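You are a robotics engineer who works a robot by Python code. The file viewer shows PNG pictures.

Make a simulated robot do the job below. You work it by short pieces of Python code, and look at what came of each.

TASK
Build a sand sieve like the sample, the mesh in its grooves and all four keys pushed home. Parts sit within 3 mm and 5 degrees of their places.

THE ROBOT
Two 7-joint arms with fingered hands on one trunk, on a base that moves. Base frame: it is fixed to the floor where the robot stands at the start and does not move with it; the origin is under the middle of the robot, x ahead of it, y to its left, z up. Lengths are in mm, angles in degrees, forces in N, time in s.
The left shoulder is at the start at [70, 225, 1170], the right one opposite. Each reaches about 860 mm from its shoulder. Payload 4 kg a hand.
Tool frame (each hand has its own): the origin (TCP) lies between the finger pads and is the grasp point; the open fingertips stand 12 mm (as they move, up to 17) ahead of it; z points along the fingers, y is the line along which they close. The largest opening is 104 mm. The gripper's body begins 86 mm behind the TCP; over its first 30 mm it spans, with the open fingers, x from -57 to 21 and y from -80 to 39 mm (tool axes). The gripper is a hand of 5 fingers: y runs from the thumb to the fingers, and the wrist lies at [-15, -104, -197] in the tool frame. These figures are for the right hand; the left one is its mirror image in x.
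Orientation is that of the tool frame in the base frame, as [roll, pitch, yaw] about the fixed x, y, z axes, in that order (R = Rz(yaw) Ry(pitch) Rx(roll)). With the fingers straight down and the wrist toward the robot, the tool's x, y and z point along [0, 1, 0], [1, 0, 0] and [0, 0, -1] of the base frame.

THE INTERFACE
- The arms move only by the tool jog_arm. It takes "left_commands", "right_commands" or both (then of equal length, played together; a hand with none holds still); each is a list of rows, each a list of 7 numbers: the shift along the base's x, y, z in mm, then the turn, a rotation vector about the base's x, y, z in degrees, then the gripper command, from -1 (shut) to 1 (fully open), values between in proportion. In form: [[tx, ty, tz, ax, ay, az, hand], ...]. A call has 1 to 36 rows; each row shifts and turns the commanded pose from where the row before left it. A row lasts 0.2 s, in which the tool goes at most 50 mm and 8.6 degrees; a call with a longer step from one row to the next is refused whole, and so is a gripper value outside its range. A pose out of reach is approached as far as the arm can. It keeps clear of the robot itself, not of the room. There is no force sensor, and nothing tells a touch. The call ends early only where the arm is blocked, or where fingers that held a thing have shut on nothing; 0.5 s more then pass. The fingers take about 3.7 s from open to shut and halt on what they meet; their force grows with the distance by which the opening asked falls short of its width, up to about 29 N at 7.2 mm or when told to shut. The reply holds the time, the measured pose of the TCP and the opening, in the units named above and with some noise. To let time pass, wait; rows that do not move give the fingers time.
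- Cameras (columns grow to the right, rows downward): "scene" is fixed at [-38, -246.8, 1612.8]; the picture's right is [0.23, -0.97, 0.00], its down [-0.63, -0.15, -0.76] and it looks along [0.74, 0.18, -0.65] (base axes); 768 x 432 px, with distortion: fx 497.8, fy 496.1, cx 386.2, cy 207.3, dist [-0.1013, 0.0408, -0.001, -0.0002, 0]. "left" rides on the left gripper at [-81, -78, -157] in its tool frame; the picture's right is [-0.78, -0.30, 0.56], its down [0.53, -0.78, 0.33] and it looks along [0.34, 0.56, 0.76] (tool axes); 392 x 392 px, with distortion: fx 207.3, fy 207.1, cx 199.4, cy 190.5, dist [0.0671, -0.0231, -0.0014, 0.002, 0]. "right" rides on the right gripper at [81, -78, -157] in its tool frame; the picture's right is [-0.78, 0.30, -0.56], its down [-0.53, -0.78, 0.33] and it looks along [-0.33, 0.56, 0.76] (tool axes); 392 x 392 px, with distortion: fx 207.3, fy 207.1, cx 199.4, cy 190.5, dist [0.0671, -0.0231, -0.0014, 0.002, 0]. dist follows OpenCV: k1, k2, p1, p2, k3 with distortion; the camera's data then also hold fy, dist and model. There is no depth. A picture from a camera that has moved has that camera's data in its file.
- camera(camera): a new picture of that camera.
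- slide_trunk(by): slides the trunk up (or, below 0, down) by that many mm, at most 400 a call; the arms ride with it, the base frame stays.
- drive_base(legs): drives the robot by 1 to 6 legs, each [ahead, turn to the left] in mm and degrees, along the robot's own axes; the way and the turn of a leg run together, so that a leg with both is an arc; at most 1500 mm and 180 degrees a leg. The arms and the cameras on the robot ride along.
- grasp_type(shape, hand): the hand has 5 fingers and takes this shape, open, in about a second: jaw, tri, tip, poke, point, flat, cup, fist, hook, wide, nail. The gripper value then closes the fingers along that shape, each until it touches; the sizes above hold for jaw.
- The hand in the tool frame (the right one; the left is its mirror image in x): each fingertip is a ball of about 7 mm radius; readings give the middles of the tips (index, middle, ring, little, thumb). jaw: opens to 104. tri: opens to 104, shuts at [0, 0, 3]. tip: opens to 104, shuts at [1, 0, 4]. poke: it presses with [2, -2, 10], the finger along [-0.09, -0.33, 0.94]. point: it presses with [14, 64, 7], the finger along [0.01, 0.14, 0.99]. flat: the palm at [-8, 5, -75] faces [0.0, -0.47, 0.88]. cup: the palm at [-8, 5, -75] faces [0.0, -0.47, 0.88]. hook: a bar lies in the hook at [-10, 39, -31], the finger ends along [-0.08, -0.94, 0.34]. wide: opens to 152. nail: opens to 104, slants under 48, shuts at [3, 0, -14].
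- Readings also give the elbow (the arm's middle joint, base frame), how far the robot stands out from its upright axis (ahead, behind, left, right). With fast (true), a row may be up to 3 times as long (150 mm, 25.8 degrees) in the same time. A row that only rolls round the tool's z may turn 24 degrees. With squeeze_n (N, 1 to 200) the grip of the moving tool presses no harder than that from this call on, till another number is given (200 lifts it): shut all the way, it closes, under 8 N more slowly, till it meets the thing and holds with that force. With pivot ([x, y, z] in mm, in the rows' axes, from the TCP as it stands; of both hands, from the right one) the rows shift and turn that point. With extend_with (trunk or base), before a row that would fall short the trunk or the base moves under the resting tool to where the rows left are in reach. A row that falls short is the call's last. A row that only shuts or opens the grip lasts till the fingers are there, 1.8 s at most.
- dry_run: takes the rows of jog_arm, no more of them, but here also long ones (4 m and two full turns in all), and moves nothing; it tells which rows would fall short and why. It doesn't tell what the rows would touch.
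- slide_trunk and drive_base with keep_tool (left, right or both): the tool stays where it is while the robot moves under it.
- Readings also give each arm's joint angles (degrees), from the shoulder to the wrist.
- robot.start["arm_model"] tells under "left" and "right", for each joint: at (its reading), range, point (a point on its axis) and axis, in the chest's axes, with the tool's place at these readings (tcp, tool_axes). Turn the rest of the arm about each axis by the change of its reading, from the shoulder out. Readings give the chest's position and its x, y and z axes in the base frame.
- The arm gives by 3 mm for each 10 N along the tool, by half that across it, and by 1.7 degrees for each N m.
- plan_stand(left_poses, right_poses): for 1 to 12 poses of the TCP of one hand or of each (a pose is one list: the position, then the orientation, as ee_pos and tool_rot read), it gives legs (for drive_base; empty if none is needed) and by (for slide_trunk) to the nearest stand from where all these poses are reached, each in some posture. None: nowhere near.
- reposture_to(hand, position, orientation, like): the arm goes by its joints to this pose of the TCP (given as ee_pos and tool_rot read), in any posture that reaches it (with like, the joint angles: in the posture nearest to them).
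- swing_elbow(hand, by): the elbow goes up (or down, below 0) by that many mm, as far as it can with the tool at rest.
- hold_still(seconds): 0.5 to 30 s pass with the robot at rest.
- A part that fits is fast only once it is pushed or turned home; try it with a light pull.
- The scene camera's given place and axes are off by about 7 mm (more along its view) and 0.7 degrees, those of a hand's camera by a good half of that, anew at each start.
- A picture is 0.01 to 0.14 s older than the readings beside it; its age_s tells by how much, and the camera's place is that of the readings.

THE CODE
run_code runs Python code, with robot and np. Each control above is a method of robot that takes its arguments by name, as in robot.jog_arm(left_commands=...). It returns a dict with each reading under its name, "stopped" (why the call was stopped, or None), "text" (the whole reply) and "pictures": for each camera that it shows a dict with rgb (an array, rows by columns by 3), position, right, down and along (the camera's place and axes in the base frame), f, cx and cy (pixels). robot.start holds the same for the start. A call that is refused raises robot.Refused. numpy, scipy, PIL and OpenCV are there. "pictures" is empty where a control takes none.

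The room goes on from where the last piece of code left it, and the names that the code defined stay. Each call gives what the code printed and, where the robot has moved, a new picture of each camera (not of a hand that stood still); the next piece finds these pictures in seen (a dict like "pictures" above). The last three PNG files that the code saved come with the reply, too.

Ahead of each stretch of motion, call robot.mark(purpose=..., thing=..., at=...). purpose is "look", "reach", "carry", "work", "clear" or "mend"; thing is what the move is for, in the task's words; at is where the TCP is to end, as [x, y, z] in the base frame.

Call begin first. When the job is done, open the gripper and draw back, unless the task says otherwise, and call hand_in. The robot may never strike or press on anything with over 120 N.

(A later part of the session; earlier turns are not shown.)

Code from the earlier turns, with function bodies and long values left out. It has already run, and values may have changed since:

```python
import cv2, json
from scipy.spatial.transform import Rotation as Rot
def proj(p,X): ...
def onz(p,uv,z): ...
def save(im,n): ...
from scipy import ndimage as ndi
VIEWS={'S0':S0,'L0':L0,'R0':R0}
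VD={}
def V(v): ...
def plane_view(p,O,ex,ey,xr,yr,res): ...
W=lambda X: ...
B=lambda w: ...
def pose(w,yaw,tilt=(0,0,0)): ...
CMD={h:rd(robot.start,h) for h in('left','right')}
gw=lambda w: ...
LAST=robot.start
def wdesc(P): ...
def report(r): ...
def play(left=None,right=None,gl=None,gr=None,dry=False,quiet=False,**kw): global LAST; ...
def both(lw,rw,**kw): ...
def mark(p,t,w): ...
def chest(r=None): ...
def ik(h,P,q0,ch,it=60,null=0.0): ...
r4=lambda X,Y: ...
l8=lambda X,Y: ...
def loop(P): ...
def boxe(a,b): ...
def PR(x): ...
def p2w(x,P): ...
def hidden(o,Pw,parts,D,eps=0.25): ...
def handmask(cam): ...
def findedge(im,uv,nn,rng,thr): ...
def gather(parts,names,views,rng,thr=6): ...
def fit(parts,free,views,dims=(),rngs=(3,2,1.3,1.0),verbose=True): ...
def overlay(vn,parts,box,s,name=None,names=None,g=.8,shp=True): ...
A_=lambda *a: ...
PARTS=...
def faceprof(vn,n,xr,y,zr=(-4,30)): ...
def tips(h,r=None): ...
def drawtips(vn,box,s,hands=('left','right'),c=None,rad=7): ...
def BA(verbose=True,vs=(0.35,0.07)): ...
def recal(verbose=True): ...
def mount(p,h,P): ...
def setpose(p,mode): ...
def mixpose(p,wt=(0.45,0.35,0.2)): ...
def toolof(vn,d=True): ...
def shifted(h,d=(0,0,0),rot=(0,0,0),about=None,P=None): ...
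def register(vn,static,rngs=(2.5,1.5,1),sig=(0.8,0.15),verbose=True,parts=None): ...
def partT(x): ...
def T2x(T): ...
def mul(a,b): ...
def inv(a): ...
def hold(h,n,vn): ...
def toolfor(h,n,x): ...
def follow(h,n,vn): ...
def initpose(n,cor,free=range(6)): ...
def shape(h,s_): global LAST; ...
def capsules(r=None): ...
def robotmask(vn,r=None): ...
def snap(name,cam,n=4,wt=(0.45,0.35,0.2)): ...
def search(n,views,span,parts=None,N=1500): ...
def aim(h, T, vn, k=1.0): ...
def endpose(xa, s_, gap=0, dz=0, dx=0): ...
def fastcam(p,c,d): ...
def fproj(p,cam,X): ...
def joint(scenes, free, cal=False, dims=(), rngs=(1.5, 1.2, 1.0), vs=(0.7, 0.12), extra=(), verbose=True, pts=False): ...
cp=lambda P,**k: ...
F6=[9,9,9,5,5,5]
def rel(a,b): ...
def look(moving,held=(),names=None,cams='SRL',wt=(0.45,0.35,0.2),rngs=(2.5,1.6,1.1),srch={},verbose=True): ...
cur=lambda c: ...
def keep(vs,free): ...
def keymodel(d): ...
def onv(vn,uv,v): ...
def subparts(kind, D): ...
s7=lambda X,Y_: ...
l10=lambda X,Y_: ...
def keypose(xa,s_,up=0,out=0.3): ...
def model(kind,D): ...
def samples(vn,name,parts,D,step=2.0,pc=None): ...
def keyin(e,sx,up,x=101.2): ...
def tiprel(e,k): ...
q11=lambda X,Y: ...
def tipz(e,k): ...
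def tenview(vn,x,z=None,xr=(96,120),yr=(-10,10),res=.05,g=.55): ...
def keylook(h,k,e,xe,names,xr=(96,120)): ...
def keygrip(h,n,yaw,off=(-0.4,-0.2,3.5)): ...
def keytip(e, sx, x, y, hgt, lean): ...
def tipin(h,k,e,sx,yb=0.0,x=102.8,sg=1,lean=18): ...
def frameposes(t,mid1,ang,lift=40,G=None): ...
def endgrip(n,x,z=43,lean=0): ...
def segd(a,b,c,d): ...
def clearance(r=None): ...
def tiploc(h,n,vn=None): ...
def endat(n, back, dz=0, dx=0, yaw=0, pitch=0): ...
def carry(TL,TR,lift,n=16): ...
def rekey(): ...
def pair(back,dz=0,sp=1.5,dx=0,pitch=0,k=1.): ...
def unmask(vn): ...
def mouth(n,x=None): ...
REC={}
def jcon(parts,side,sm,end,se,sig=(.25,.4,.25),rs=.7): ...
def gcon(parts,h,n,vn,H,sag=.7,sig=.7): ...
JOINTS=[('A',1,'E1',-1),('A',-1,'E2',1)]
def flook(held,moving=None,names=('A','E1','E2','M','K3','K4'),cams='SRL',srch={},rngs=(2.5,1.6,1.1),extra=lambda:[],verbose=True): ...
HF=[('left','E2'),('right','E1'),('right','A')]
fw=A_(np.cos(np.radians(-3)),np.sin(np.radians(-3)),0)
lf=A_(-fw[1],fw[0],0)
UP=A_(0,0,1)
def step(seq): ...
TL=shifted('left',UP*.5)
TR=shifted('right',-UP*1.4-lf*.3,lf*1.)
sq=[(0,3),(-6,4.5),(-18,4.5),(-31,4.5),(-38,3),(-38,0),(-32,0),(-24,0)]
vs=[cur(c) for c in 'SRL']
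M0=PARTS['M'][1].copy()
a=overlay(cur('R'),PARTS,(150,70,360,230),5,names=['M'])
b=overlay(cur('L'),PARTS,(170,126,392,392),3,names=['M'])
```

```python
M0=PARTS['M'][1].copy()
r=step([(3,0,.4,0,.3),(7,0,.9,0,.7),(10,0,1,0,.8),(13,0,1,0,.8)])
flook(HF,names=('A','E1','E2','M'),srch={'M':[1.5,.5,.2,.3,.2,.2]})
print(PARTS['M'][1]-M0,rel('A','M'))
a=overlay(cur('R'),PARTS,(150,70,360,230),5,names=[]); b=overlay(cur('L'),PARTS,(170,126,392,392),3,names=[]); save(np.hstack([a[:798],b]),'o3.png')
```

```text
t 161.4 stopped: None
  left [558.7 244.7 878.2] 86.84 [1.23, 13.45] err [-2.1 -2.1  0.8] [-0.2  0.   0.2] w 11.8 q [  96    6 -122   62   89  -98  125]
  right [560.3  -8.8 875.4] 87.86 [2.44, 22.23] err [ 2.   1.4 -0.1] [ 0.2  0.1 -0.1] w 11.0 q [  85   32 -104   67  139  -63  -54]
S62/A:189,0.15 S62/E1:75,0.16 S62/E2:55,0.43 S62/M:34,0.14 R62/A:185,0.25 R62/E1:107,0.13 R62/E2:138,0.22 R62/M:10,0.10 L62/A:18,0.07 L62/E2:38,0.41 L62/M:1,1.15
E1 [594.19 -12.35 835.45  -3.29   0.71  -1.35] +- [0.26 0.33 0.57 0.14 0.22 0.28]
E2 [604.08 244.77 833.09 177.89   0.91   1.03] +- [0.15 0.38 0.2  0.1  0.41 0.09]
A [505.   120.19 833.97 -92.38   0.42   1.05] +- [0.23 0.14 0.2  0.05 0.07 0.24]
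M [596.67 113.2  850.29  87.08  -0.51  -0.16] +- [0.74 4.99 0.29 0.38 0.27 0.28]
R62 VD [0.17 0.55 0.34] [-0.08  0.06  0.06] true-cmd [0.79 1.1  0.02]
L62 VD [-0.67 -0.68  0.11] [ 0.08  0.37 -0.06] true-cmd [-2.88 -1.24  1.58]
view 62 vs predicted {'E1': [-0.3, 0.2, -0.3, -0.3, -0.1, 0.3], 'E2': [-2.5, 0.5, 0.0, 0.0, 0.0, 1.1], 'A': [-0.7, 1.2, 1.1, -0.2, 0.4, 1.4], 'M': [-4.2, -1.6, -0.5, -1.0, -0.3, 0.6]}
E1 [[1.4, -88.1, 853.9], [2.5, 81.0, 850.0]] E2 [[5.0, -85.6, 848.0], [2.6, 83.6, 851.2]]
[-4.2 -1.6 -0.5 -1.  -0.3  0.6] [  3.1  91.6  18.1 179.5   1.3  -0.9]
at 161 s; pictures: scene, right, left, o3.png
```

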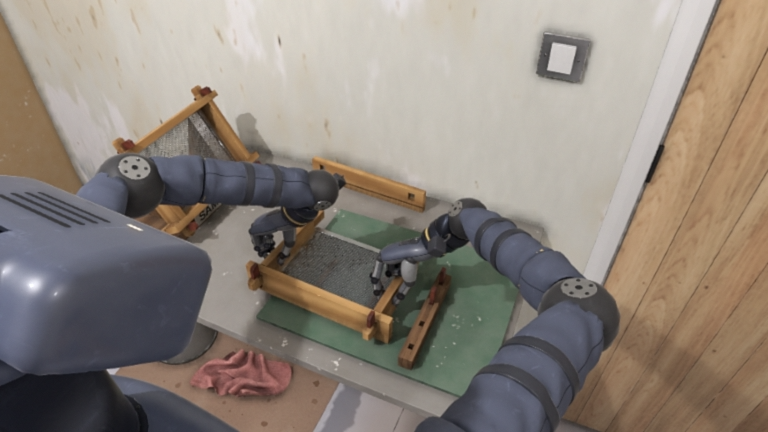

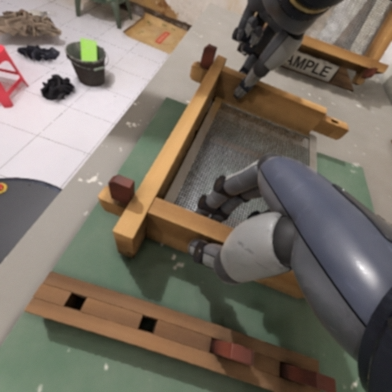

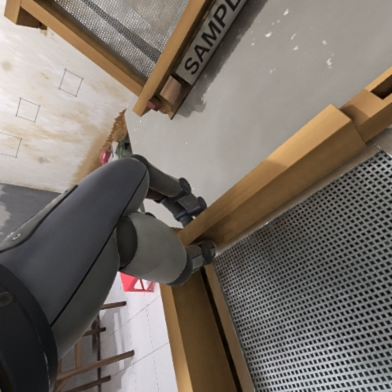

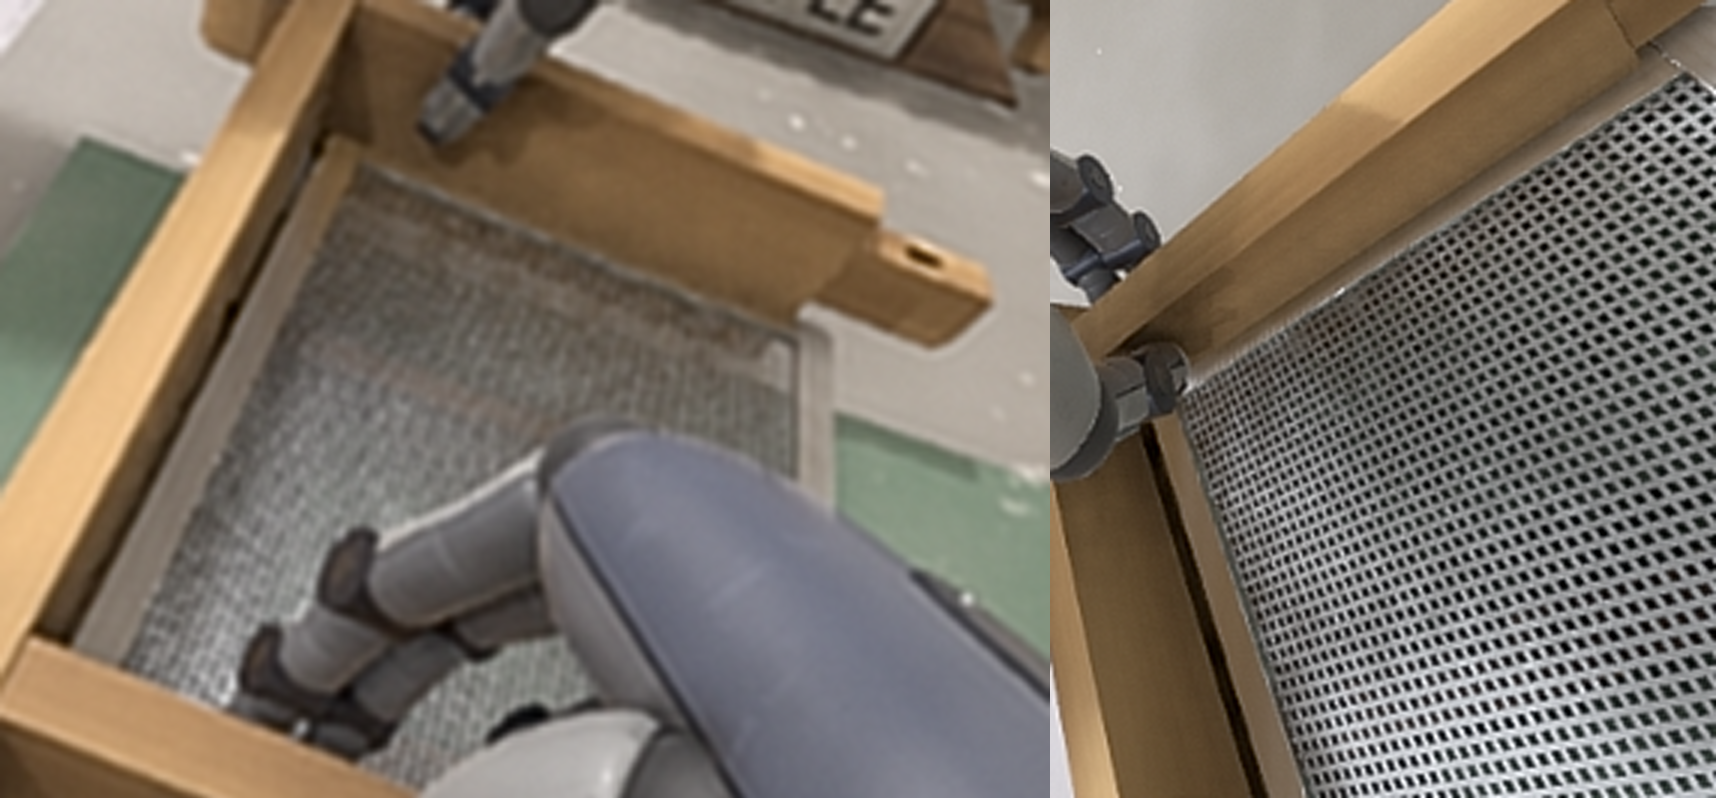

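```python
_model3=model
def model(kind,D):
    E,Bx=_model3(kind,D)
    if kind=='mesh':
        a,b=D['MA']-D['MF'],D['MB']-D['MF']; E=np.r_[E[:4],np.array(loop([(-a,-b,0),(a,-b,0),(a,b,0),(-a,b,0)]),float)]
    return E,Bx
# binding width from the earlier views, where the mesh lay free
sc={'M':('mesh',A_(568.1,81.1,851.2,87,0,0)),**{n:REC[51][n] for n in('A','E1','E2')}}
joint({v:(sc,['M']) for v in('S49','L49','L50','R50','L51','R51')},[(sc['M'][1],[1,1,.5,.5,.2,.2])],dims=('MF',))
print(VIEWS['L62']['mask'].mean(),VIEWS['L61']['mask'].mean())
vs=[cur(c) for c in 'SRL']
PARTS['M'][1][:]=(606,114.5,851,88,0,-.3); search('M',vs,[2,1,.3,.5,.3,.3])
joint({v:(PARTS,['A','E1','E2','M']) for v in vs},[(PARTS['M'][1],[5,5,1,2,1,1])]+[(PARTS[n][1],[2,2,2,1,1,1]) for n in('A','E1','E2')],rngs=(2,1.5,1.1),extra=[jcon(PARTS,*j) for j in JOINTS])
print(mouth('E1'),mouth('E2'),rel('A','M'))
a=overlay(cur('R'),PARTS,(150,70,360,230),5,names=['M','E1','A']); b=overlay(cur('L'),PARTS,(170,126,392,392),3,names=['M','E2']); save(np.hstack([a[:798],b]),'o3.png')
overlay(cur('S'),PARTS,(230,220,450,360),7,'o2.png',names=['M'])
```

```text
S49/M:172,0.26 L49/M:206,0.20 L50/M:92,0.18 R50/M:173,0.20 L51/M:85,0.16 R51/M:203,0.17
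M [568.26  81.23 850.59  87.03  -0.08  -0.05] +- [0.16 0.13 0.24 0.06 0.09 0.15]
{'MF': 11.9}
L49 VD [-0.31  0.8   0.11] [ 0.06  0.05 -0.07] true-cmd [-1.16  0.64  1.31]
L50 VD [-0.07  0.56  0.38] [-0.01  0.14  0.14] true-cmd [-2.39 -0.12  0.21]
R50 VD [ 0.33  1.01 -1.14] [-0.04  0.17  0.02] true-cmd [-0.01  1.31 -2.3 ]
L51 VD [-1.02  0.62  0.78] [ 0.01  0.09 -0.03] true-cmd [-1.87  0.51  1.99]
R51 VD [ 0.44  0.12 -1.16] [-0.02  0.05  0.08] true-cmd [ 0.16  0.65 -1.86]
0.21411000624739693 0.21325749687630155
S62/A:189,0.16 S62/E1:75,0.15 S62/E2:54,0.43 S62/M:102,0.23 R62/A:220,0.27 R62/E1:110,0.14 R62/E2:144,0.23 R62/M:156,0.19 L62/A:18,0.05 L62/E2:37,0.40 L62/M:84,0.33
M [607.01 114.33 851.69  86.79  -0.03   0.15] +- [0.21 0.28 0.32 0.1  0.22 0.18]
A [505.13 120.15 834.   -92.36   0.41   0.91] +- [0.21 0.14 0.2  0.05 0.07 0.22]
E1 [594.17 -12.32 835.4   -3.28   0.71  -1.29] +- [0.27 0.34 0.63 0.14 0.22 0.3 ]
E2 [603.99 244.79 833.11 177.91   0.89   1.03] +- [0.15 0.36 0.2  0.09 0.39 0.09]
R62 VD [0.2  0.56 0.37] [-0.08  0.06  0.06] true-cmd [0.8  1.11 0.06]
L62 VD [-0.85 -0.74  0.16] [ 0.07  0.35 -0.07] true-cmd [-2.98 -1.28  1.57]
[[  0.2 -78.5 853.7]
 [  0.4  90.7 850.1]] [[  3.8 -74.6 848. ]
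 [  0.4  94.6 851.2]] [  1.5 101.7  19.3 179.1   0.8  -0.4]
at 161 s; pictures: o3.png, o2.png
```

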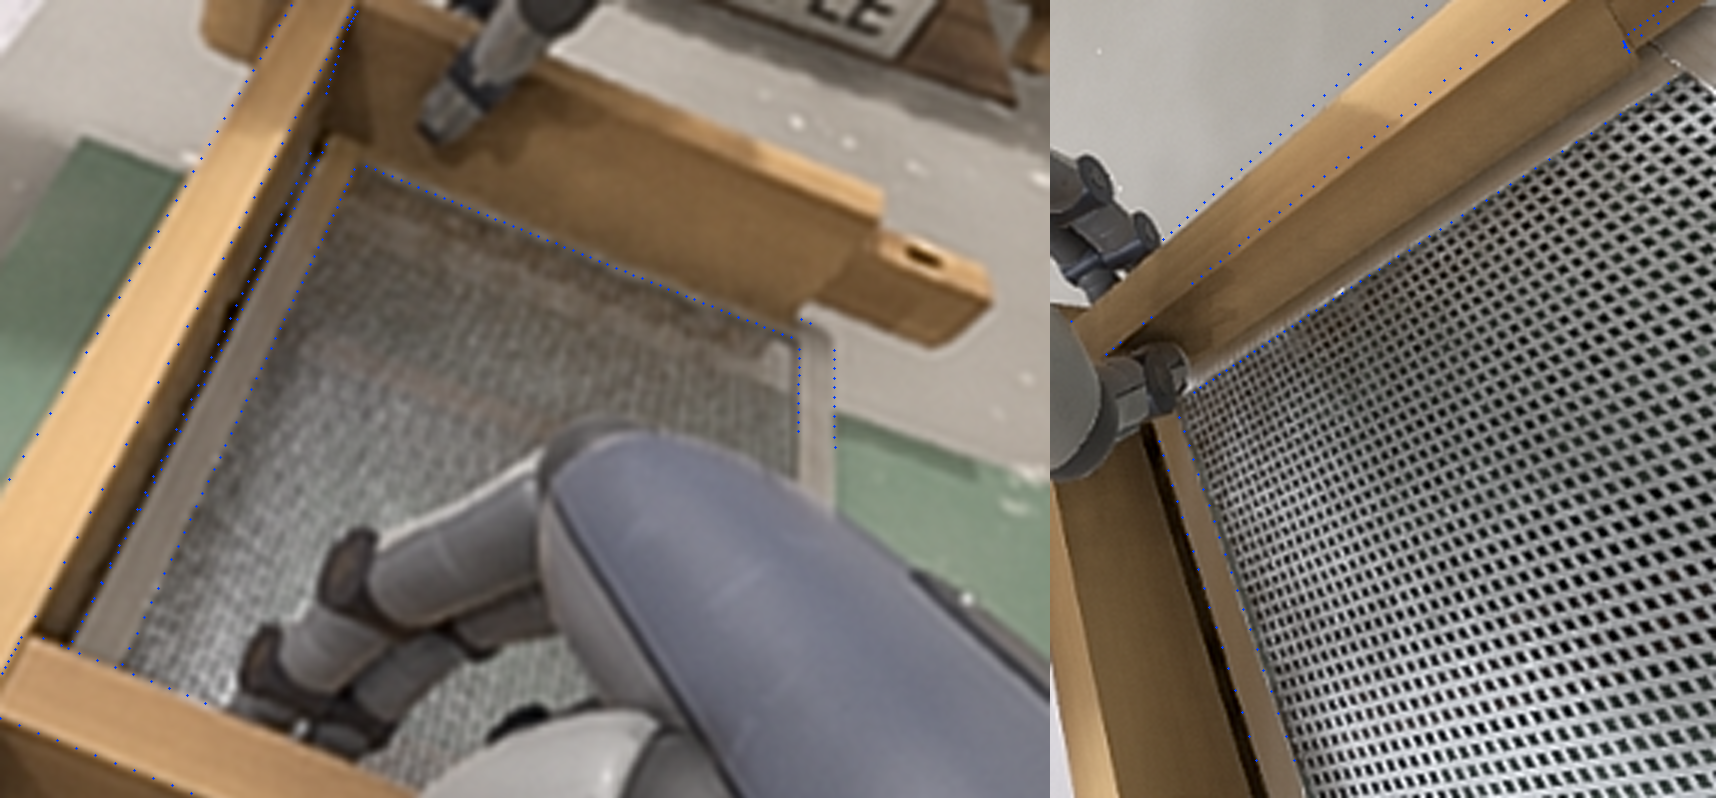

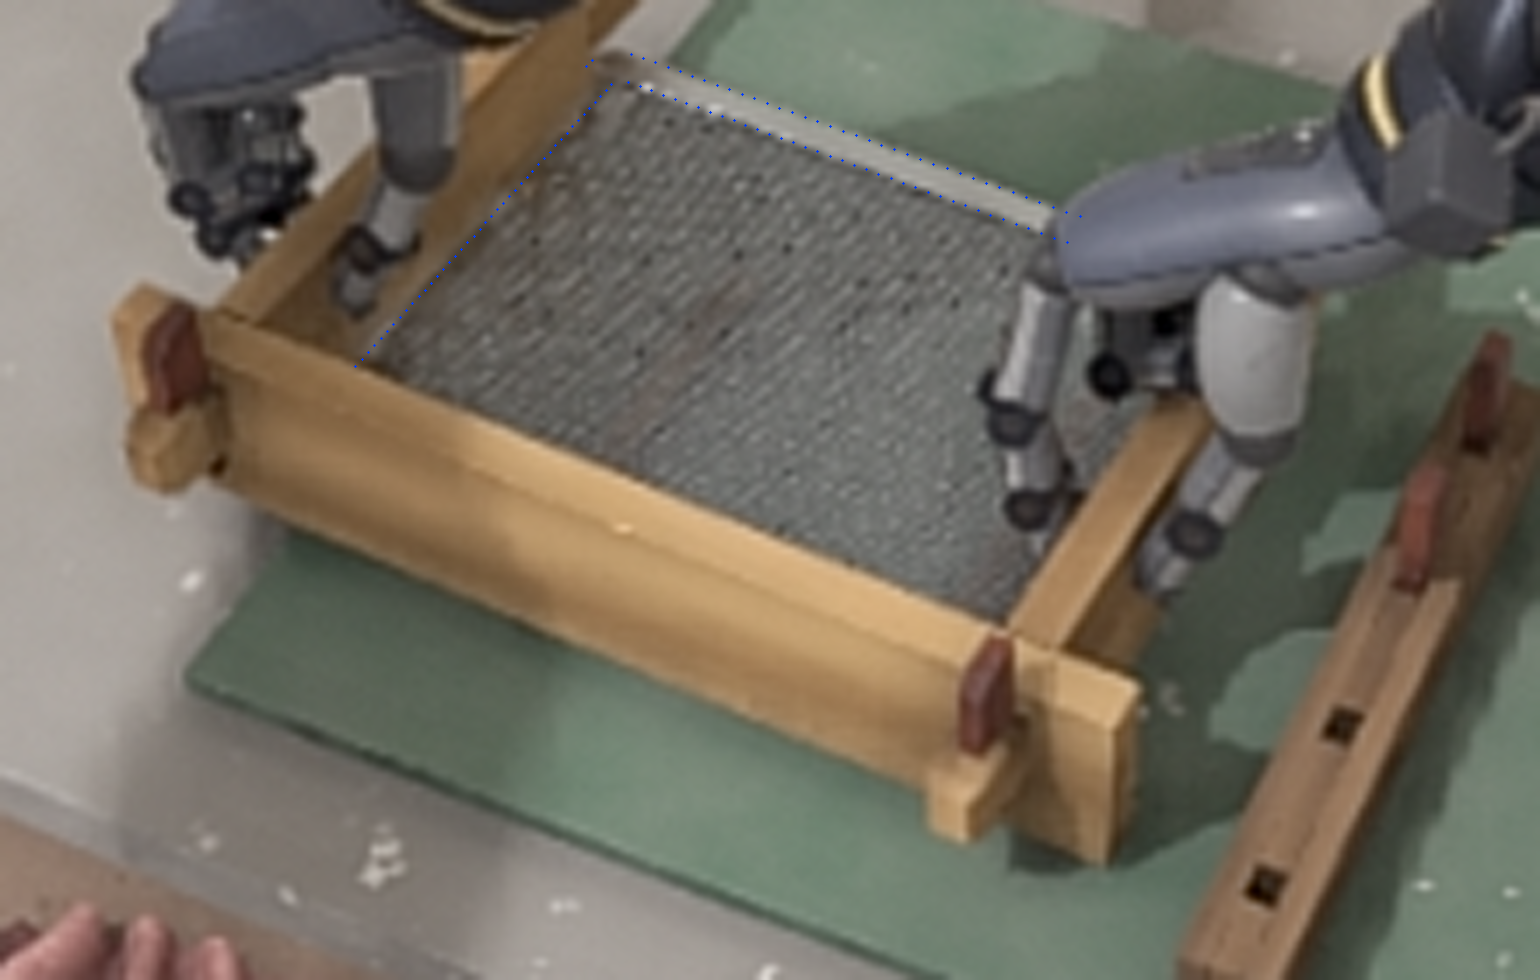

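```python
VD.pop('L62'); search('E2',vs,[1,2,1,1,1,1],N=2500)
joint({v:(PARTS,['A','E1','E2','M']) for v in vs},[(PARTS['M'][1],[5,5,1,2,1,1])]+[(PARTS[n][1],[2,2,2,1,1,1]) for n in('A','E1','E2')],rngs=(3,2,1.5,1.1),extra=[jcon(PARTS,*j) for j in JOINTS])
print(mouth('E1'),mouth('E2'),rel('A','M'),rel('A','E1'),rel('A','E2'))
for h,n in HF: hold(h,n,cur(h[0].upper()))
rekey()
a=overlay(cur('R'),PARTS,(150,70,360,230),5,names=['M','E2','A']); b=overlay(cur('L'),PARTS,(170,126,392,392),3,names=['M','E2']); save(np.hstack([a[:798],b]),'o3.png')
print(tiploc('left','E2'),tiploc('right','E1'))
```

```text
S62/A:190,0.15 S62/E1:76,0.15 S62/E2:52,0.25 S62/M:102,0.20 R62/A:222,0.29 R62/E1:110,0.15 R62/E2:144,0.23 R62/M:156,0.22 L62/A:17,0.10 L62/E2:128,0.23 L62/M:88,0.24
M [607.29 114.87 851.62  86.75  -0.04   0.28] +- [0.21 0.27 0.31 0.09 0.22 0.18]
A [505.15 120.27 833.95 -92.37   0.49   1.02] +- [0.21 0.14 0.2  0.05 0.08 0.23]
E1 [594.16 -12.24 834.95  -3.26   0.73  -1.15] +- [0.28 0.34 0.64 0.15 0.22 0.3 ]
E2 [604.1  242.67 833.8  176.78   0.24   0.76] +- [0.15 0.24 0.19 0.08 0.23 0.08]
R62 VD [0.54 0.38 0.28] [-0.05  0.14  0.04] true-cmd [ 0.96  1.03 -0.01]
L62 VD [-1.1   0.19  0.73] [-0.11  0.16  0.01] true-cmd [-2.91 -0.94  1.5 ]
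[[ -0.2 -78.4 853.1]
 [ -0.1  90.8 849.8]] [[ -0.3 -74.4 849.2]
 [ -0.4  94.8 851.4]] [  1.  101.9  19.5 179.1   0.8  -0.5] [128.7  94.4   3.7  89.1   2.2   0.3] [-126.4   93.8    0.6  -90.9    0.3   -0.2]
[[ 39.8 -12.2  38.9]
 [ 56.5 -12.8  43.7]
 [ 48.8  13.3  41. ]] [[-43.1  13.7  41.9]
 [-27.8  12.9  34. ]
 [-34.  -12.6  37.6]]
at 161 s; pictures: o3.png
```

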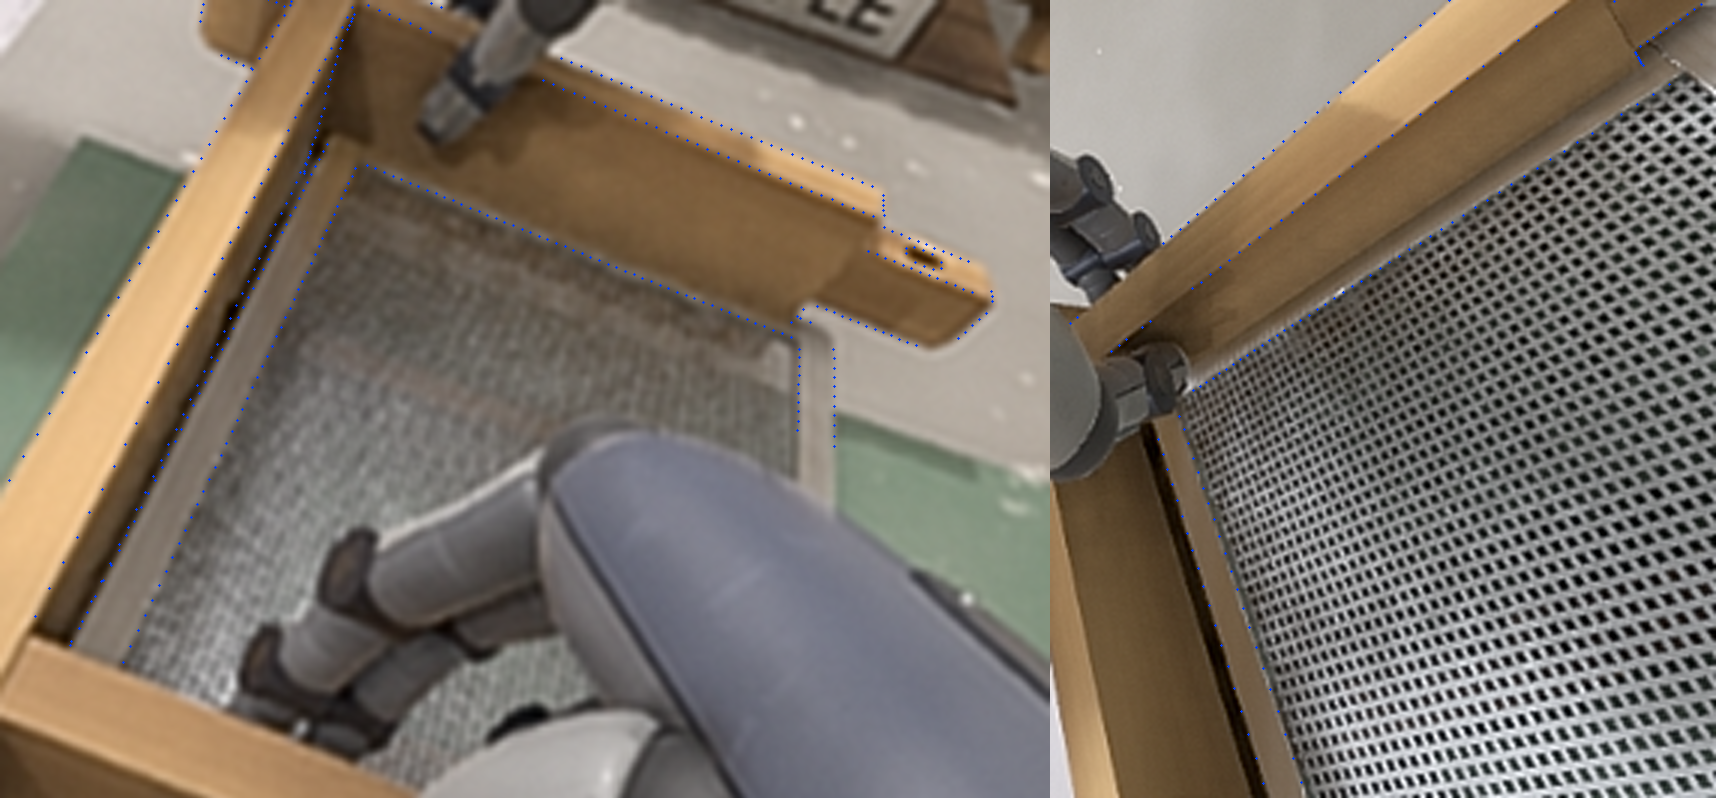

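```python
def sidegrip(n,x=0,z=43,lean=0,xp=None):
    e=PARTS[n][1] if xp is None else xp; P=pose(p2w(e,(x,0,z)),(e[3]+180)%180-90); return shifted('left',rot=W(P[1].apply([0,1,0]))*lean,P=P)
def fake(ch,**kw):
    r=dict(LAST); r['chest position']=ch[0]; r['chest axes']=ch[1].T
    for h,(P,E) in kw.items(): r[h+'_ee_pos']=P[0]; r[h+'_tool_rot']=P[1].as_euler('xyz',degrees=True); r[h+'_elbow']=E
    return r
xB=A_(692,110,834,87,0,0)
for d_,tn in((160,0),(175,-10),(190,-20)):
    a=np.radians(tn); c0=chest(); ch=(c0[0]+A_(d_*np.cos(a/2),d_*np.sin(a/2),0),Rot.from_euler('z',a).as_matrix())
    print('drive',d_,tn)
    q=[86,6,-96,54,56,-61,40]
    for P in(sidegrip('B'),sidegrip('B',xp=xB)):
        q,e,Pj=ik('left',P,q,ch,80,.3); print('  L',np.round(q),round(e,1),W(Pj[3]))
    PL=(P,Pj[3])
    for lean,x in((0,0),(10,0),(18,0),(0,30),(10,30)):
        P=sidegrip('A',x,lean=lean); q,e,Pj=ik('right',P,[89,8,-110,108,41,-78,134],ch,80,.3); print('  R',lean,x,np.round(q),round(e,1),W(Pj[3]),min(clearance(fake(ch,left=PL,right=(P,Pj[3]))).items(),key=lambda t:t[1]))
```

```text
drive 160 0
  L [ 73.   4. -71.  39.  52. -53.  24.] 0.0 [ 501.1  321.4 1081.8]
  L [ 71.  22. -85. 103.  38. -78.  70.] 0.0 [ 463.5  414.8 1070.2]
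  R 0 0 [  91.    2. -110.  124.   54. -100.  138.] 0.0 [ 589.5 -118.2 1170.3] (('arm', 'cam'), 46)
  R 10 0 [  78.   11. -104.  130.   38. -104.  134.] 0.0 [ 587.9 -169.7 1100.7] (('arm', 'cam'), 56)
  R 18 0 [  59.   18.  -91.  134.   19. -107.  120.] 0.0 [ 548.4 -217.3 1004.4] (('arm', 'cam'), 67)
  R 0 30 [  91.    7. -111.  130.   52. -101.  138.] 0.0 [ 593.6 -144.7 1167.7] (('arm', 'cam'), 59)
  R 10 30 [  77.   16. -104.  135.   35. -106.  132.] 0.0 [ 585.4 -201.7 1091.5] (('arm', 'cam'), 70)
drive 175 -10
  L [ 68.  28. -70.  66.  48. -59.  36.] 0.0 [ 526.9  378.5 1066.7]
  L [ 69.  38. -84. 116.  36. -81.  77.] 0.0 [ 499.9  428.2 1075.6]
  R 0 0 [  89.   -9. -108.  117.   53. -100.  131.] 0.0 [ 566.7 -140.1 1157.1] (('arm', 'hand'), 58)
  R 10 0 [  77.   -1. -103.  123.   38. -102.  129.] 0.0 [ 564.7 -186.6 1095.1] (('arm', 'hand'), 62)
  R 18 0 [  60.    6.  -94.  127.   20. -105.  117.] 0.0 [ 529.9 -227.3 1006.3] (('arm', 'hand'), 68)
  R 0 30 [  89.   -5. -109.  123.   52. -100.  133.] 0.0 [ 571.2 -164.9 1160.6] (('arm', 'hand'), 65)
  R 10 30 [  77.    4. -104.  128.   36. -103.  129.] 0.0 [ 564.9 -215.9 1092.4] (('arm', 'hand'), 72)
drive 190 -20
  L [ 64.  49. -69.  83.  49. -59.  44.] 0.0 [ 546.5  407.1 1077.2]
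  L [ 63.  56. -79. 128.  34. -83.  81.] 0.0 [ 523.8  434.2 1081.2]
  R 0 0 [  83.  -19. -105.  110.   48. -101.  123.] 0.0 [ 539.5 -163.5 1128.4] (('arm', 'cam'), 49)
  R 10 0 [  73.  -11. -102.  116.   35. -102.  121.] 0.0 [ 533.4 -205.1 1072.1] (('arm', 'cam'), 59)
  R 18 0 [  57.   -4.  -95.  121.   18. -103.  110.] 0.0 [ 496.4 -237.6  990.8] (('arm', 'hand'), 68)
  R 0 30 [  85.  -15. -106.  116.   49. -100.  125.] 0.0 [ 545.  -187.7 1138.3] (('arm', 'hand'), 65)
  R 10 30 [  74.   -7. -103.  122.   34. -101.  122.] 0.0 [ 536.3 -232.9 1077.4] (('arm', 'hand'), 72)
at 161 s; pictures: none, as the robot has not moved
```

```python
a=[]
for vn in('S49','L49','L50','L53'):
    im=plane_view(V(vn),B((0,0,821)),B((0,-1,0)),B((1,0,0)),(-450,250),(860,1000),.5); im=np.clip(255*(np.clip(im,0,255)/255)**.8,0,255).astype(np.uint8).copy()
    for u in range(880,1000,20): cv2.line(im,(0,int((1000-u)*2)),(25,int((1000-u)*2)),(255,0,0),1); cv2.putText(im,str(u),(28,int((1000-u)*2)+4),0,.4,(255,0,0),1); cv2.line(im,(1000,int((1000-u)*2)),(1020,int((1000-u)*2)),(255,0,0),1)
    a.append(im)
save(np.vstack(a),'o.png')
hp=lambda im:(lambda g:cv2.GaussianBlur(g,(0,0),1.2)-cv2.GaussianBlur(g,(0,0),6))(im[...,0]-im[...,2])
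for vn in('L49','L50','L53','L62'):
    o=[]
    for u in range(920,1010,4):
        A1,A2=[plane_view(V(v),B((u,0,0)),B((0,-1,0)),(0,0,1),(-1100,-500) if vn=='L62' else (-600,-60),(900,1100),2) for v in('S49',vn)]
        mk=plane_view({**V(vn),'rgb':np.repeat((1-VIEWS[vn]['mask'])[...,None],3,2)},B((u,0,0)),B((0,-1,0)),(0,0,1),(-1100,-500) if vn=='L62' else (-600,-60),(900,1100),2)[...,0]>.9
        m=ndi.binary_erosion(mk&(A1.min(2)>130)&(A2.min(2)>110),iterations=8)
        o.append((round(float(np.corrcoef(hp(A1)[m],hp(A2)[m])[0,1]),2) if m.sum()>50 else 0,u,int(m.sum())))
    print(vn,sorted(o)[-4:])
T=toolof('R54'); pc=V('S54'); box=(310,310,400,420); s_=9
c=overlay('S54',PARTS,box,s_,names=[])
for y in(20,30,40,50):
    for z in range(-90,10,10):
        u,v=proj(pc,T[0]+T[1].apply([10,y,z]))[0]; cv2.circle(c,(int((u-box[0]+.5)*s_),int((v-box[1]+.5)*s_)),2,(255,0,0),-1)
save(c,'o2.png')
```

```text
L49 [(0.9, 940, 18148), (0.9, 952, 18254), (0.93, 944, 18196), (0.93, 948, 18221)]
L50 [(0.72, 956, 7899), (0.75, 944, 7431), (0.77, 952, 7751), (0.78, 948, 7589)]
L53 [(0.65, 956, 7753), (0.66, 944, 7300), (0.69, 952, 7601), (0.7, 948, 7452)]
L62 [(0, 996, 0), (0, 1000, 0), (0, 1004, 0), (0, 1008, 0)]
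at 161 s; pictures: o.png, o2.png
```

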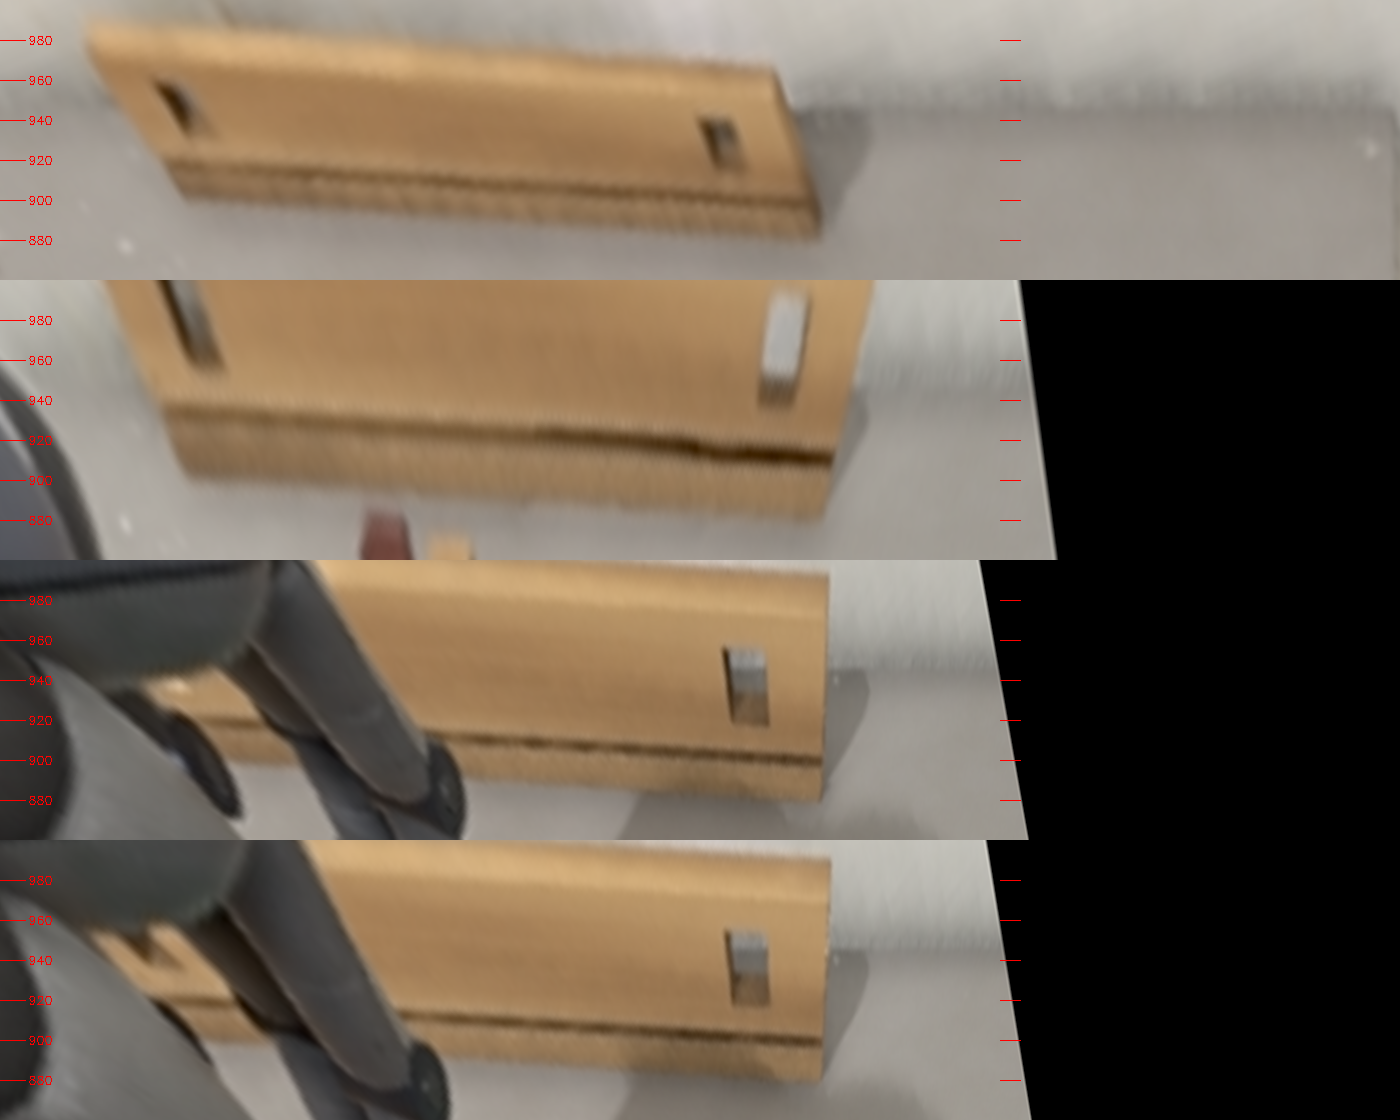

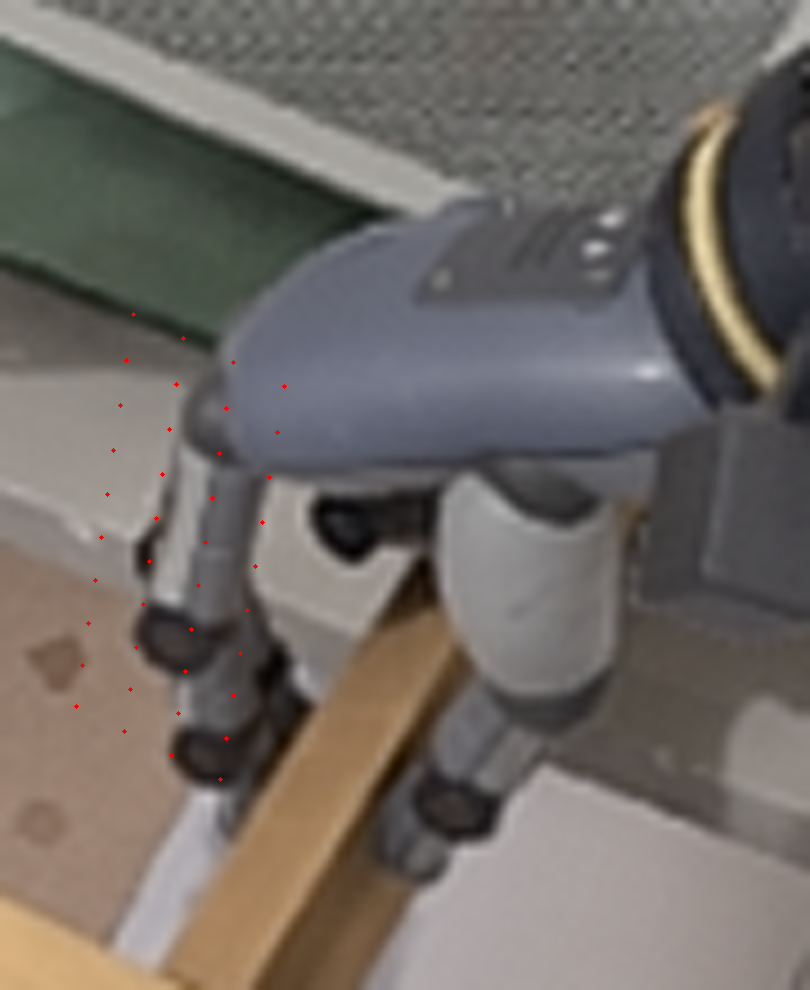

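```python
r=step([(-.7,0,-1,0,-1),(-1,0,-2,0,-2)])
GA=sidegrip('A',lean=10); HA=shifted('right',(0,-10,62),P=GA)
GB=shifted('left',rot=(0,-5,0),P=sidegrip('B')); HB=shifted('left',(-35,0,62),P=GB); dd=W(A_(160,1,0)); HB0=shifted('left',-dd,P=HB)
print(wdesc(HA),wdesc(HB0))
mark('clear','frame',W(shifted('left',(0,0,55))[0]))
r=play([CMD['left']],[CMD['right']],gl=gw(26),gr=gw(30),quiet=True)
r=play(**both([shifted('left',(0,0,45))],[shifted('right',(0,0,45))],v=18))
flook([],moving={'E1':[2,2,2,2,2,2],'E2':[2,2,2,2,2,2],'A':F6,'M':[3,3,1,2,1,1]},names=('A','E1','E2','M'),srch={'E1':[1,1,1,.5,.5,1],'E2':[1,1,1,.5,.5,.5],'A':[1,1,1,.5,.5,1]})
print(rel('A','M'),rel('A','E1'),rel('A','E2'))
```

```text
t 162.3 stopped: None
  left [557.7 246.9 877.1] 86.84 [1.23, 13.35] err [-2.1  0.1  1.7] [-0.2 -0.1  0.2] w 11.8 q [  96    6 -122   62   89  -98  126]
  right [559.9  -9.3 874.6] 87.76 [2.48, 22.22] err [2.6 0.8 1.1] [ 0.2  0.1 -0.2] w 11.0 q [  86   32 -106   67  141  -62  -55]
(array([505.9, 109.9, 938.9]), np.float64(-2.37), [9.99, -0.41]) (array([704.8, 170.1, 926. ]), np.float64(-3.75), [0.0, -5.0])
t 165.1 stopped: None
  left [558.2 244.6 921.1] 86.84 [1.23, 13.35] err [-1.6 -2.2  0.7] [-0.2 -0.1  0.2] w 25.6 q [ 101    7 -122   64   92 -101  124]
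  right [559.  -10.2 918.7] 87.86 [2.44, 22.23] err [ 1.7 -0.1  0.2] [ 0.2  0.1 -0.1] w 29.9 q [  90   33 -105   70  140  -65  -51]
S63/A:188,0.14 S63/E1:98,0.12 S63/E2:110,0.21 S63/M:95,0.18 R63/A:206,0.28 R63/E1:87,0.18 R63/E2:147,0.23 R63/M:134,0.19 L63/A:47,0.13 L63/E2:131,0.26 L63/M:95,0.20
E1 [595.2  -12.93 836.93  -3.81   0.71  -2.66] +- [0.31 0.37 0.76 0.17 0.22 0.38]
E2 [603.58 242.98 832.68 176.66   0.1    0.23] +- [0.14 0.26 0.19 0.07 0.28 0.09]
A [505.47 120.31 832.77 -92.12   0.1   -0.15] +- [0.22 0.13 0.2  0.05 0.08 0.25]
M [607.42 114.77 851.46  86.84  -0.29   0.18] +- [0.22 0.24 0.35 0.12 0.26 0.21]
R63 VD [ 0.47  0.14 -0.44] [-0.05  0.09  0.02] true-cmd [ 1.1  -0.06 -0.41]
L63 VD [-1.41 -0.1   0.92] [-0.11  0.13 -0.01] true-cmd [-2.52 -1.44  1.48]
view 63 vs predicted {'E1': [1.0, -0.7, 2.0, -0.5, -0.0, -1.5], 'E2': [-0.5, 0.3, -1.1, -0.1, -0.1, -0.5], 'A': [0.3, 0.0, -1.2, 0.2, -0.4, -1.2], 'M': [0.1, -0.1, -0.2, 0.1, -0.3, -0.1]}
E1 [[-1.7, -78.6, 857.3], [0.3, 90.4, 849.6]] E2 [[-0.2, -73.8, 848.8], [0.3, 95.4, 849.5]]
[  1.7 102.1  18.4 179.   -0.3  -0.4] [129.8  94.6   4.2  88.3   2.5   0.7] [-126.2   93.5   -0.6  -91.2   -0.4   -0. ]
at 165 s; pictures: scene, right, left
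```

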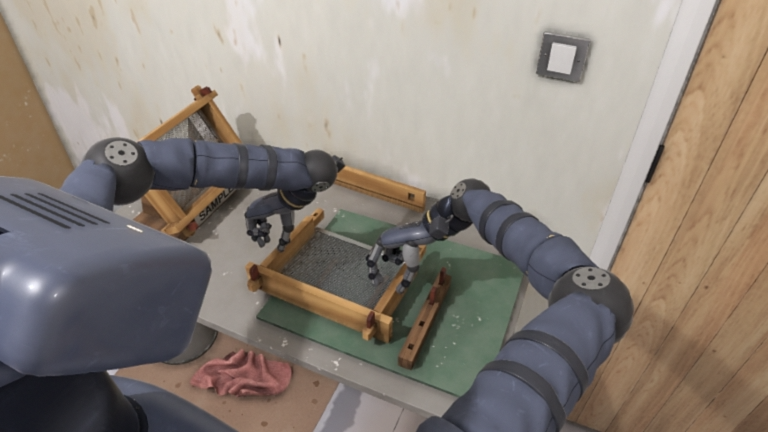

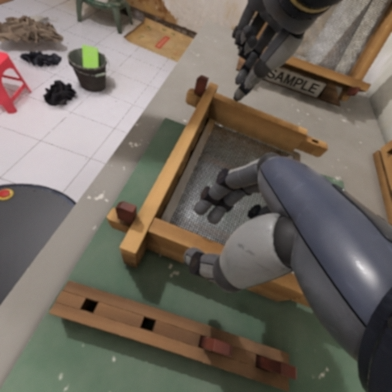

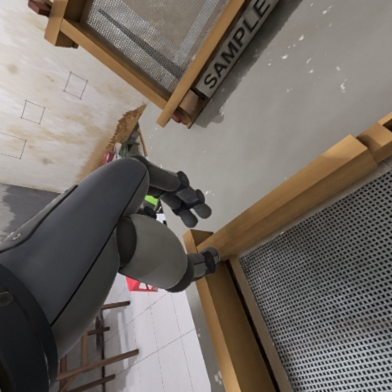

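```python
mark('reach','second side',W(GB[0]))
mv=both([shifted('left',(0,0,8),P=HB0)],[HA],w=8)
r=play(**mv,dry=True)
if 'every row' in r['text']:
    r=play(**mv); print(clearance(),W(r['left_elbow']),W(r['right_elbow']))
    PARTS['E1'][1][[2,5]]=833,0
    flook([],moving={'E1':[2,2,2,2,2,2],'E2':[2,2,2,2,2,2],'A':F6,'M':[3,3,1,2,1,1],'B':[2,2,1,1,.1,.1]},names=('A','E1','E2','M','B','K3','K4'),srch={'E1':[1,1,2,.5,.5,1.5]})
    print(rel('A','M'),rel('A','E1'),rel('A','E2'))
    overlay(cur('L'),PARTS,(100,0,392,392),3,'o.png')
```

```text
14 every row is in reach
left fingertips at the last pose, as now bent (base frame): [[739.0, 33.0, 933.0], [743.0, 51.0, 933.0], [716.0, 74.0, 990.0], [716.0, 86.0, 997.0], [701.0, 52.0, 931.0]]
right fingertips at the last pose, as now bent (base frame): [[542.0, 28.0, 937.0], [538.0, 10.0, 934.0], [504.0, -9.0, 989.0], [501.0, -20.0, 994.0], [496.0, 28.0, 936.0]]
t 168.5 stopped: None
  left [702.9 167.6 934.8] -3.62 [0.08, -5.12] err [-1.8 -2.5  0.8] [ 0.1 -0.1  0.1] w 25.6 q [  98   15 -114   67   72  -42   54]
  right [507.3 111.5 939.6] -2.4 [10.09, -0.42] err [1.4 1.6 0.7] [ 0.1 -0.  -0. ] w 29.9 q [ 112   11 -120  109   62  -65  124]
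{('hand', 'hand'): 93, ('hand', 'cam'): 146, ('hand', 'arm'): 174, ('cam', 'hand'): 62, ('cam', 'cam'): 134, ('cam', 'arm'): 131, ('arm', 'hand'): 75, ('arm', 'cam'): 36, ('arm', 'arm'): 104} [ 336.2  358.9 1206.3] [ 417.8 -207.4 1283.1]
S64/A:180,0.13 S64/E1:132,0.12 S64/E2:25,0.23 S64/B:42,0.30 R64/A:118,0.21 R64/E1:18,0.25 R64/E2:187,0.23 R64/M:119,0.11 R64/B:146,0.14 L64/E2:38,0.28 L64/M:115,0.13 L64/B:122,0.15
E1 [593.78 -11.62 833.14  -2.88   0.75  -0.28] +- [0.33 0.37 0.86 0.15 0.38 0.44]
E2 [603.21 242.68 833.14 176.77  -0.17   0.36] +- [0.21 0.34 0.27 0.07 0.36 0.12]
A [504.94 120.24 833.07 -92.1    0.17   0.26] +- [0.21 0.16 0.29 0.06 0.1  0.22]
M [607.48 114.97 851.35  86.7   -0.08   0.24] +- [0.32 0.46 0.69 0.16 0.34 0.46]
B [897.14 198.58 821.03  86.21  -0.03  -0.  ] +- [0.44 0.14 0.34 0.16 0.09 0.1 ]
R64 VD [0.84 0.2  0.25] [ 0.04  0.01 -0.03] true-cmd [1.31 1.35 0.58]
L64 VD [-0.96  0.16  0.39] [0.03 0.07 0.01] true-cmd [-1.8  -1.09  0.78]
view 64 vs predicted {'E1': [-1.4, 1.3, 0.1, 0.9, 0.0, -0.3], 'E2': [-0.4, -0.3, 0.5, 0.1, -0.3, 0.1], 'A': [-0.5, -0.1, 0.3, 0.0, 0.1, 0.4], 'M': [0.1, 0.2, -0.1, -0.1, 0.2, 0.1], 'B': [-0.1, 0.3, -0.0, -0.0, -0.0, -0.0]}
E1 [[0.9, -78.1, 850.0], [-0.3, 91.1, 849.3]] E2 [[-0.3, -73.1, 849.1], [-0.5, 96.1, 850.2]]
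[  1.5 102.6  18.8 178.8   0.   -0.3] [128.5  93.6   0.9  89.2   0.5   0.6] [-126.    93.7    0.1  -91.1   -0.1   -0.3]
at 168 s; pictures: scene, right, left, o.png
```

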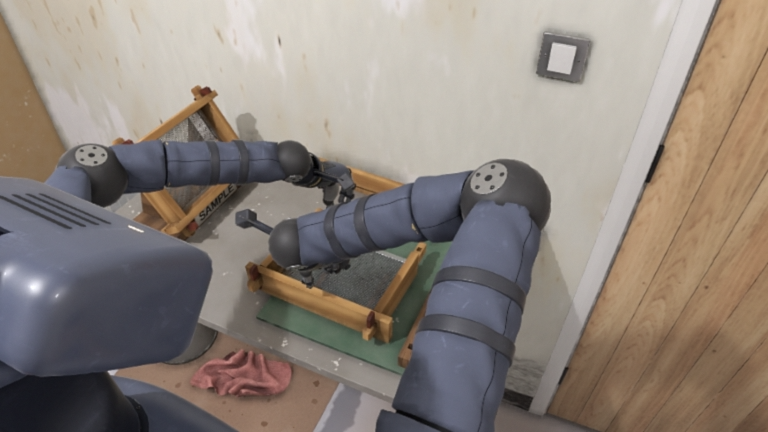

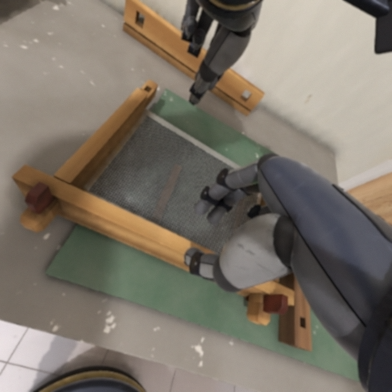

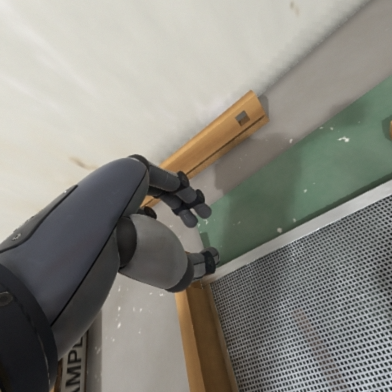

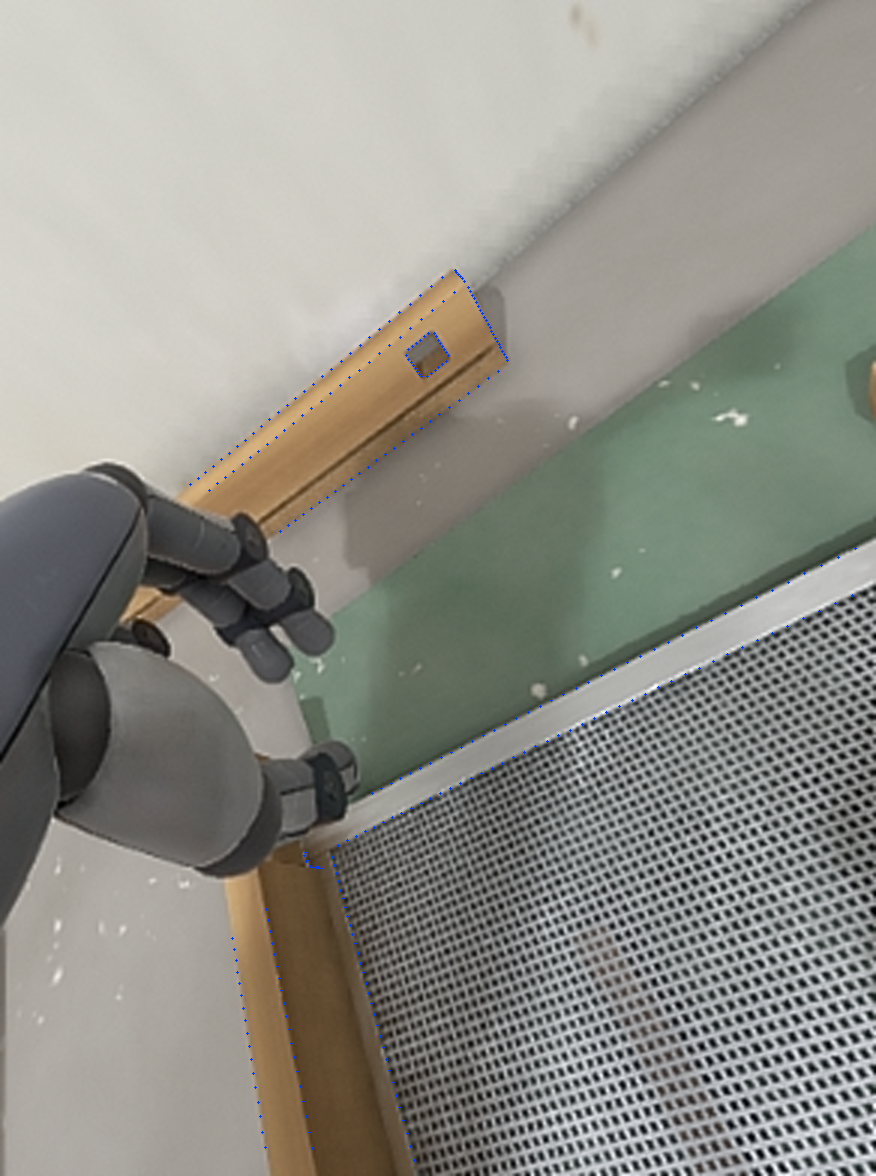

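```python
c0=chest(); C0=dict(CMD)
r=robot.drive_base(legs=[[160,0]],keep_tool='right'); LAST=r; print(r['text'])
c1=chest(); Tb=mul((c1[0],Rot.from_matrix(c1[1])),inv((c0[0],Rot.from_matrix(c0[1]))))
CMD['left']=mul(Tb,CMD['left']); report(r); print(clearance())
```

```text
time_s: 172.4
left_ee_pos: [881.3, 47.7, 935.6]
left_tool_rot: [174.8, -0.3, 76.9]
left_width: 25.6
left_shape: tri
left_fingertips: [[-8.5, 20.1, 4.3], [9.1, 20.4, 4.6], [25.0, -6.6, -55.4], [37.5, -9.0, -62.3], [0.0, -21.4, 3.4]]
left_joint angles: [98.1, 15.4, -114.3, 67.1, 71.6, -41.8, 54.0]
left_elbow: [548.8, 297.0, 1206.6]
right_ee_pos: [519.7, 25.3, 939.7]
right_tool_rot: [-179.9, -10.1, 78.1]
right_width: 29.9
right_shape: tri
right_fingertips: [[7.9, 22.1, 4.0], [-8.5, 22.5, 3.6], [-24.8, -7.3, -54.9], [-36.1, -8.7, -62.3], [0.9, -23.0, 3.0]]
right_joint angles: [113.2, 4.6, -114.4, 134.3, 60.9, -82.7, 150.5]
right_elbow: [538.3, -232.5, 1293.7]
trunk travel left (down, up): [-666.0, 274.0]
robot x, y, heading: [156.7, 0.5, 0.4]
stands out: [780.0, 270.0, 375.0, 313.0]
chest position: [161.8, 0.0, 1171.1]
chest axes: [[1.0, 0.0028, -0.0005], [-0.0028, 1.0, 0.0], [0.0005, 0.0, 1.0]]
t 172.4 stopped: None
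  left [860.3 197.  935.6] -3.31 [-0.0, -5.21] err [-3.5 -2.7  0.1] [-0.  -0.2  0.3] w 25.6 q [  98   15 -114   67   72  -42   54]
  right [507.8 113.4 939.7] -2.09 [10.1, -0.27] err [1.9 3.5 0.8] [0.1 0.1 0.3] w 29.9 q [ 113    5 -114  134   61  -83  150]
{('hand', 'hand'): 229, ('hand', 'cam'): 303, ('hand', 'arm'): 318, ('cam', 'hand'): 201, ('cam', 'cam'): 288, ('cam', 'arm'): 260, ('arm', 'hand'): 183, ('arm', 'cam'): 103, ('arm', 'arm'): 153}
at 172 s; pictures: scene, left
```

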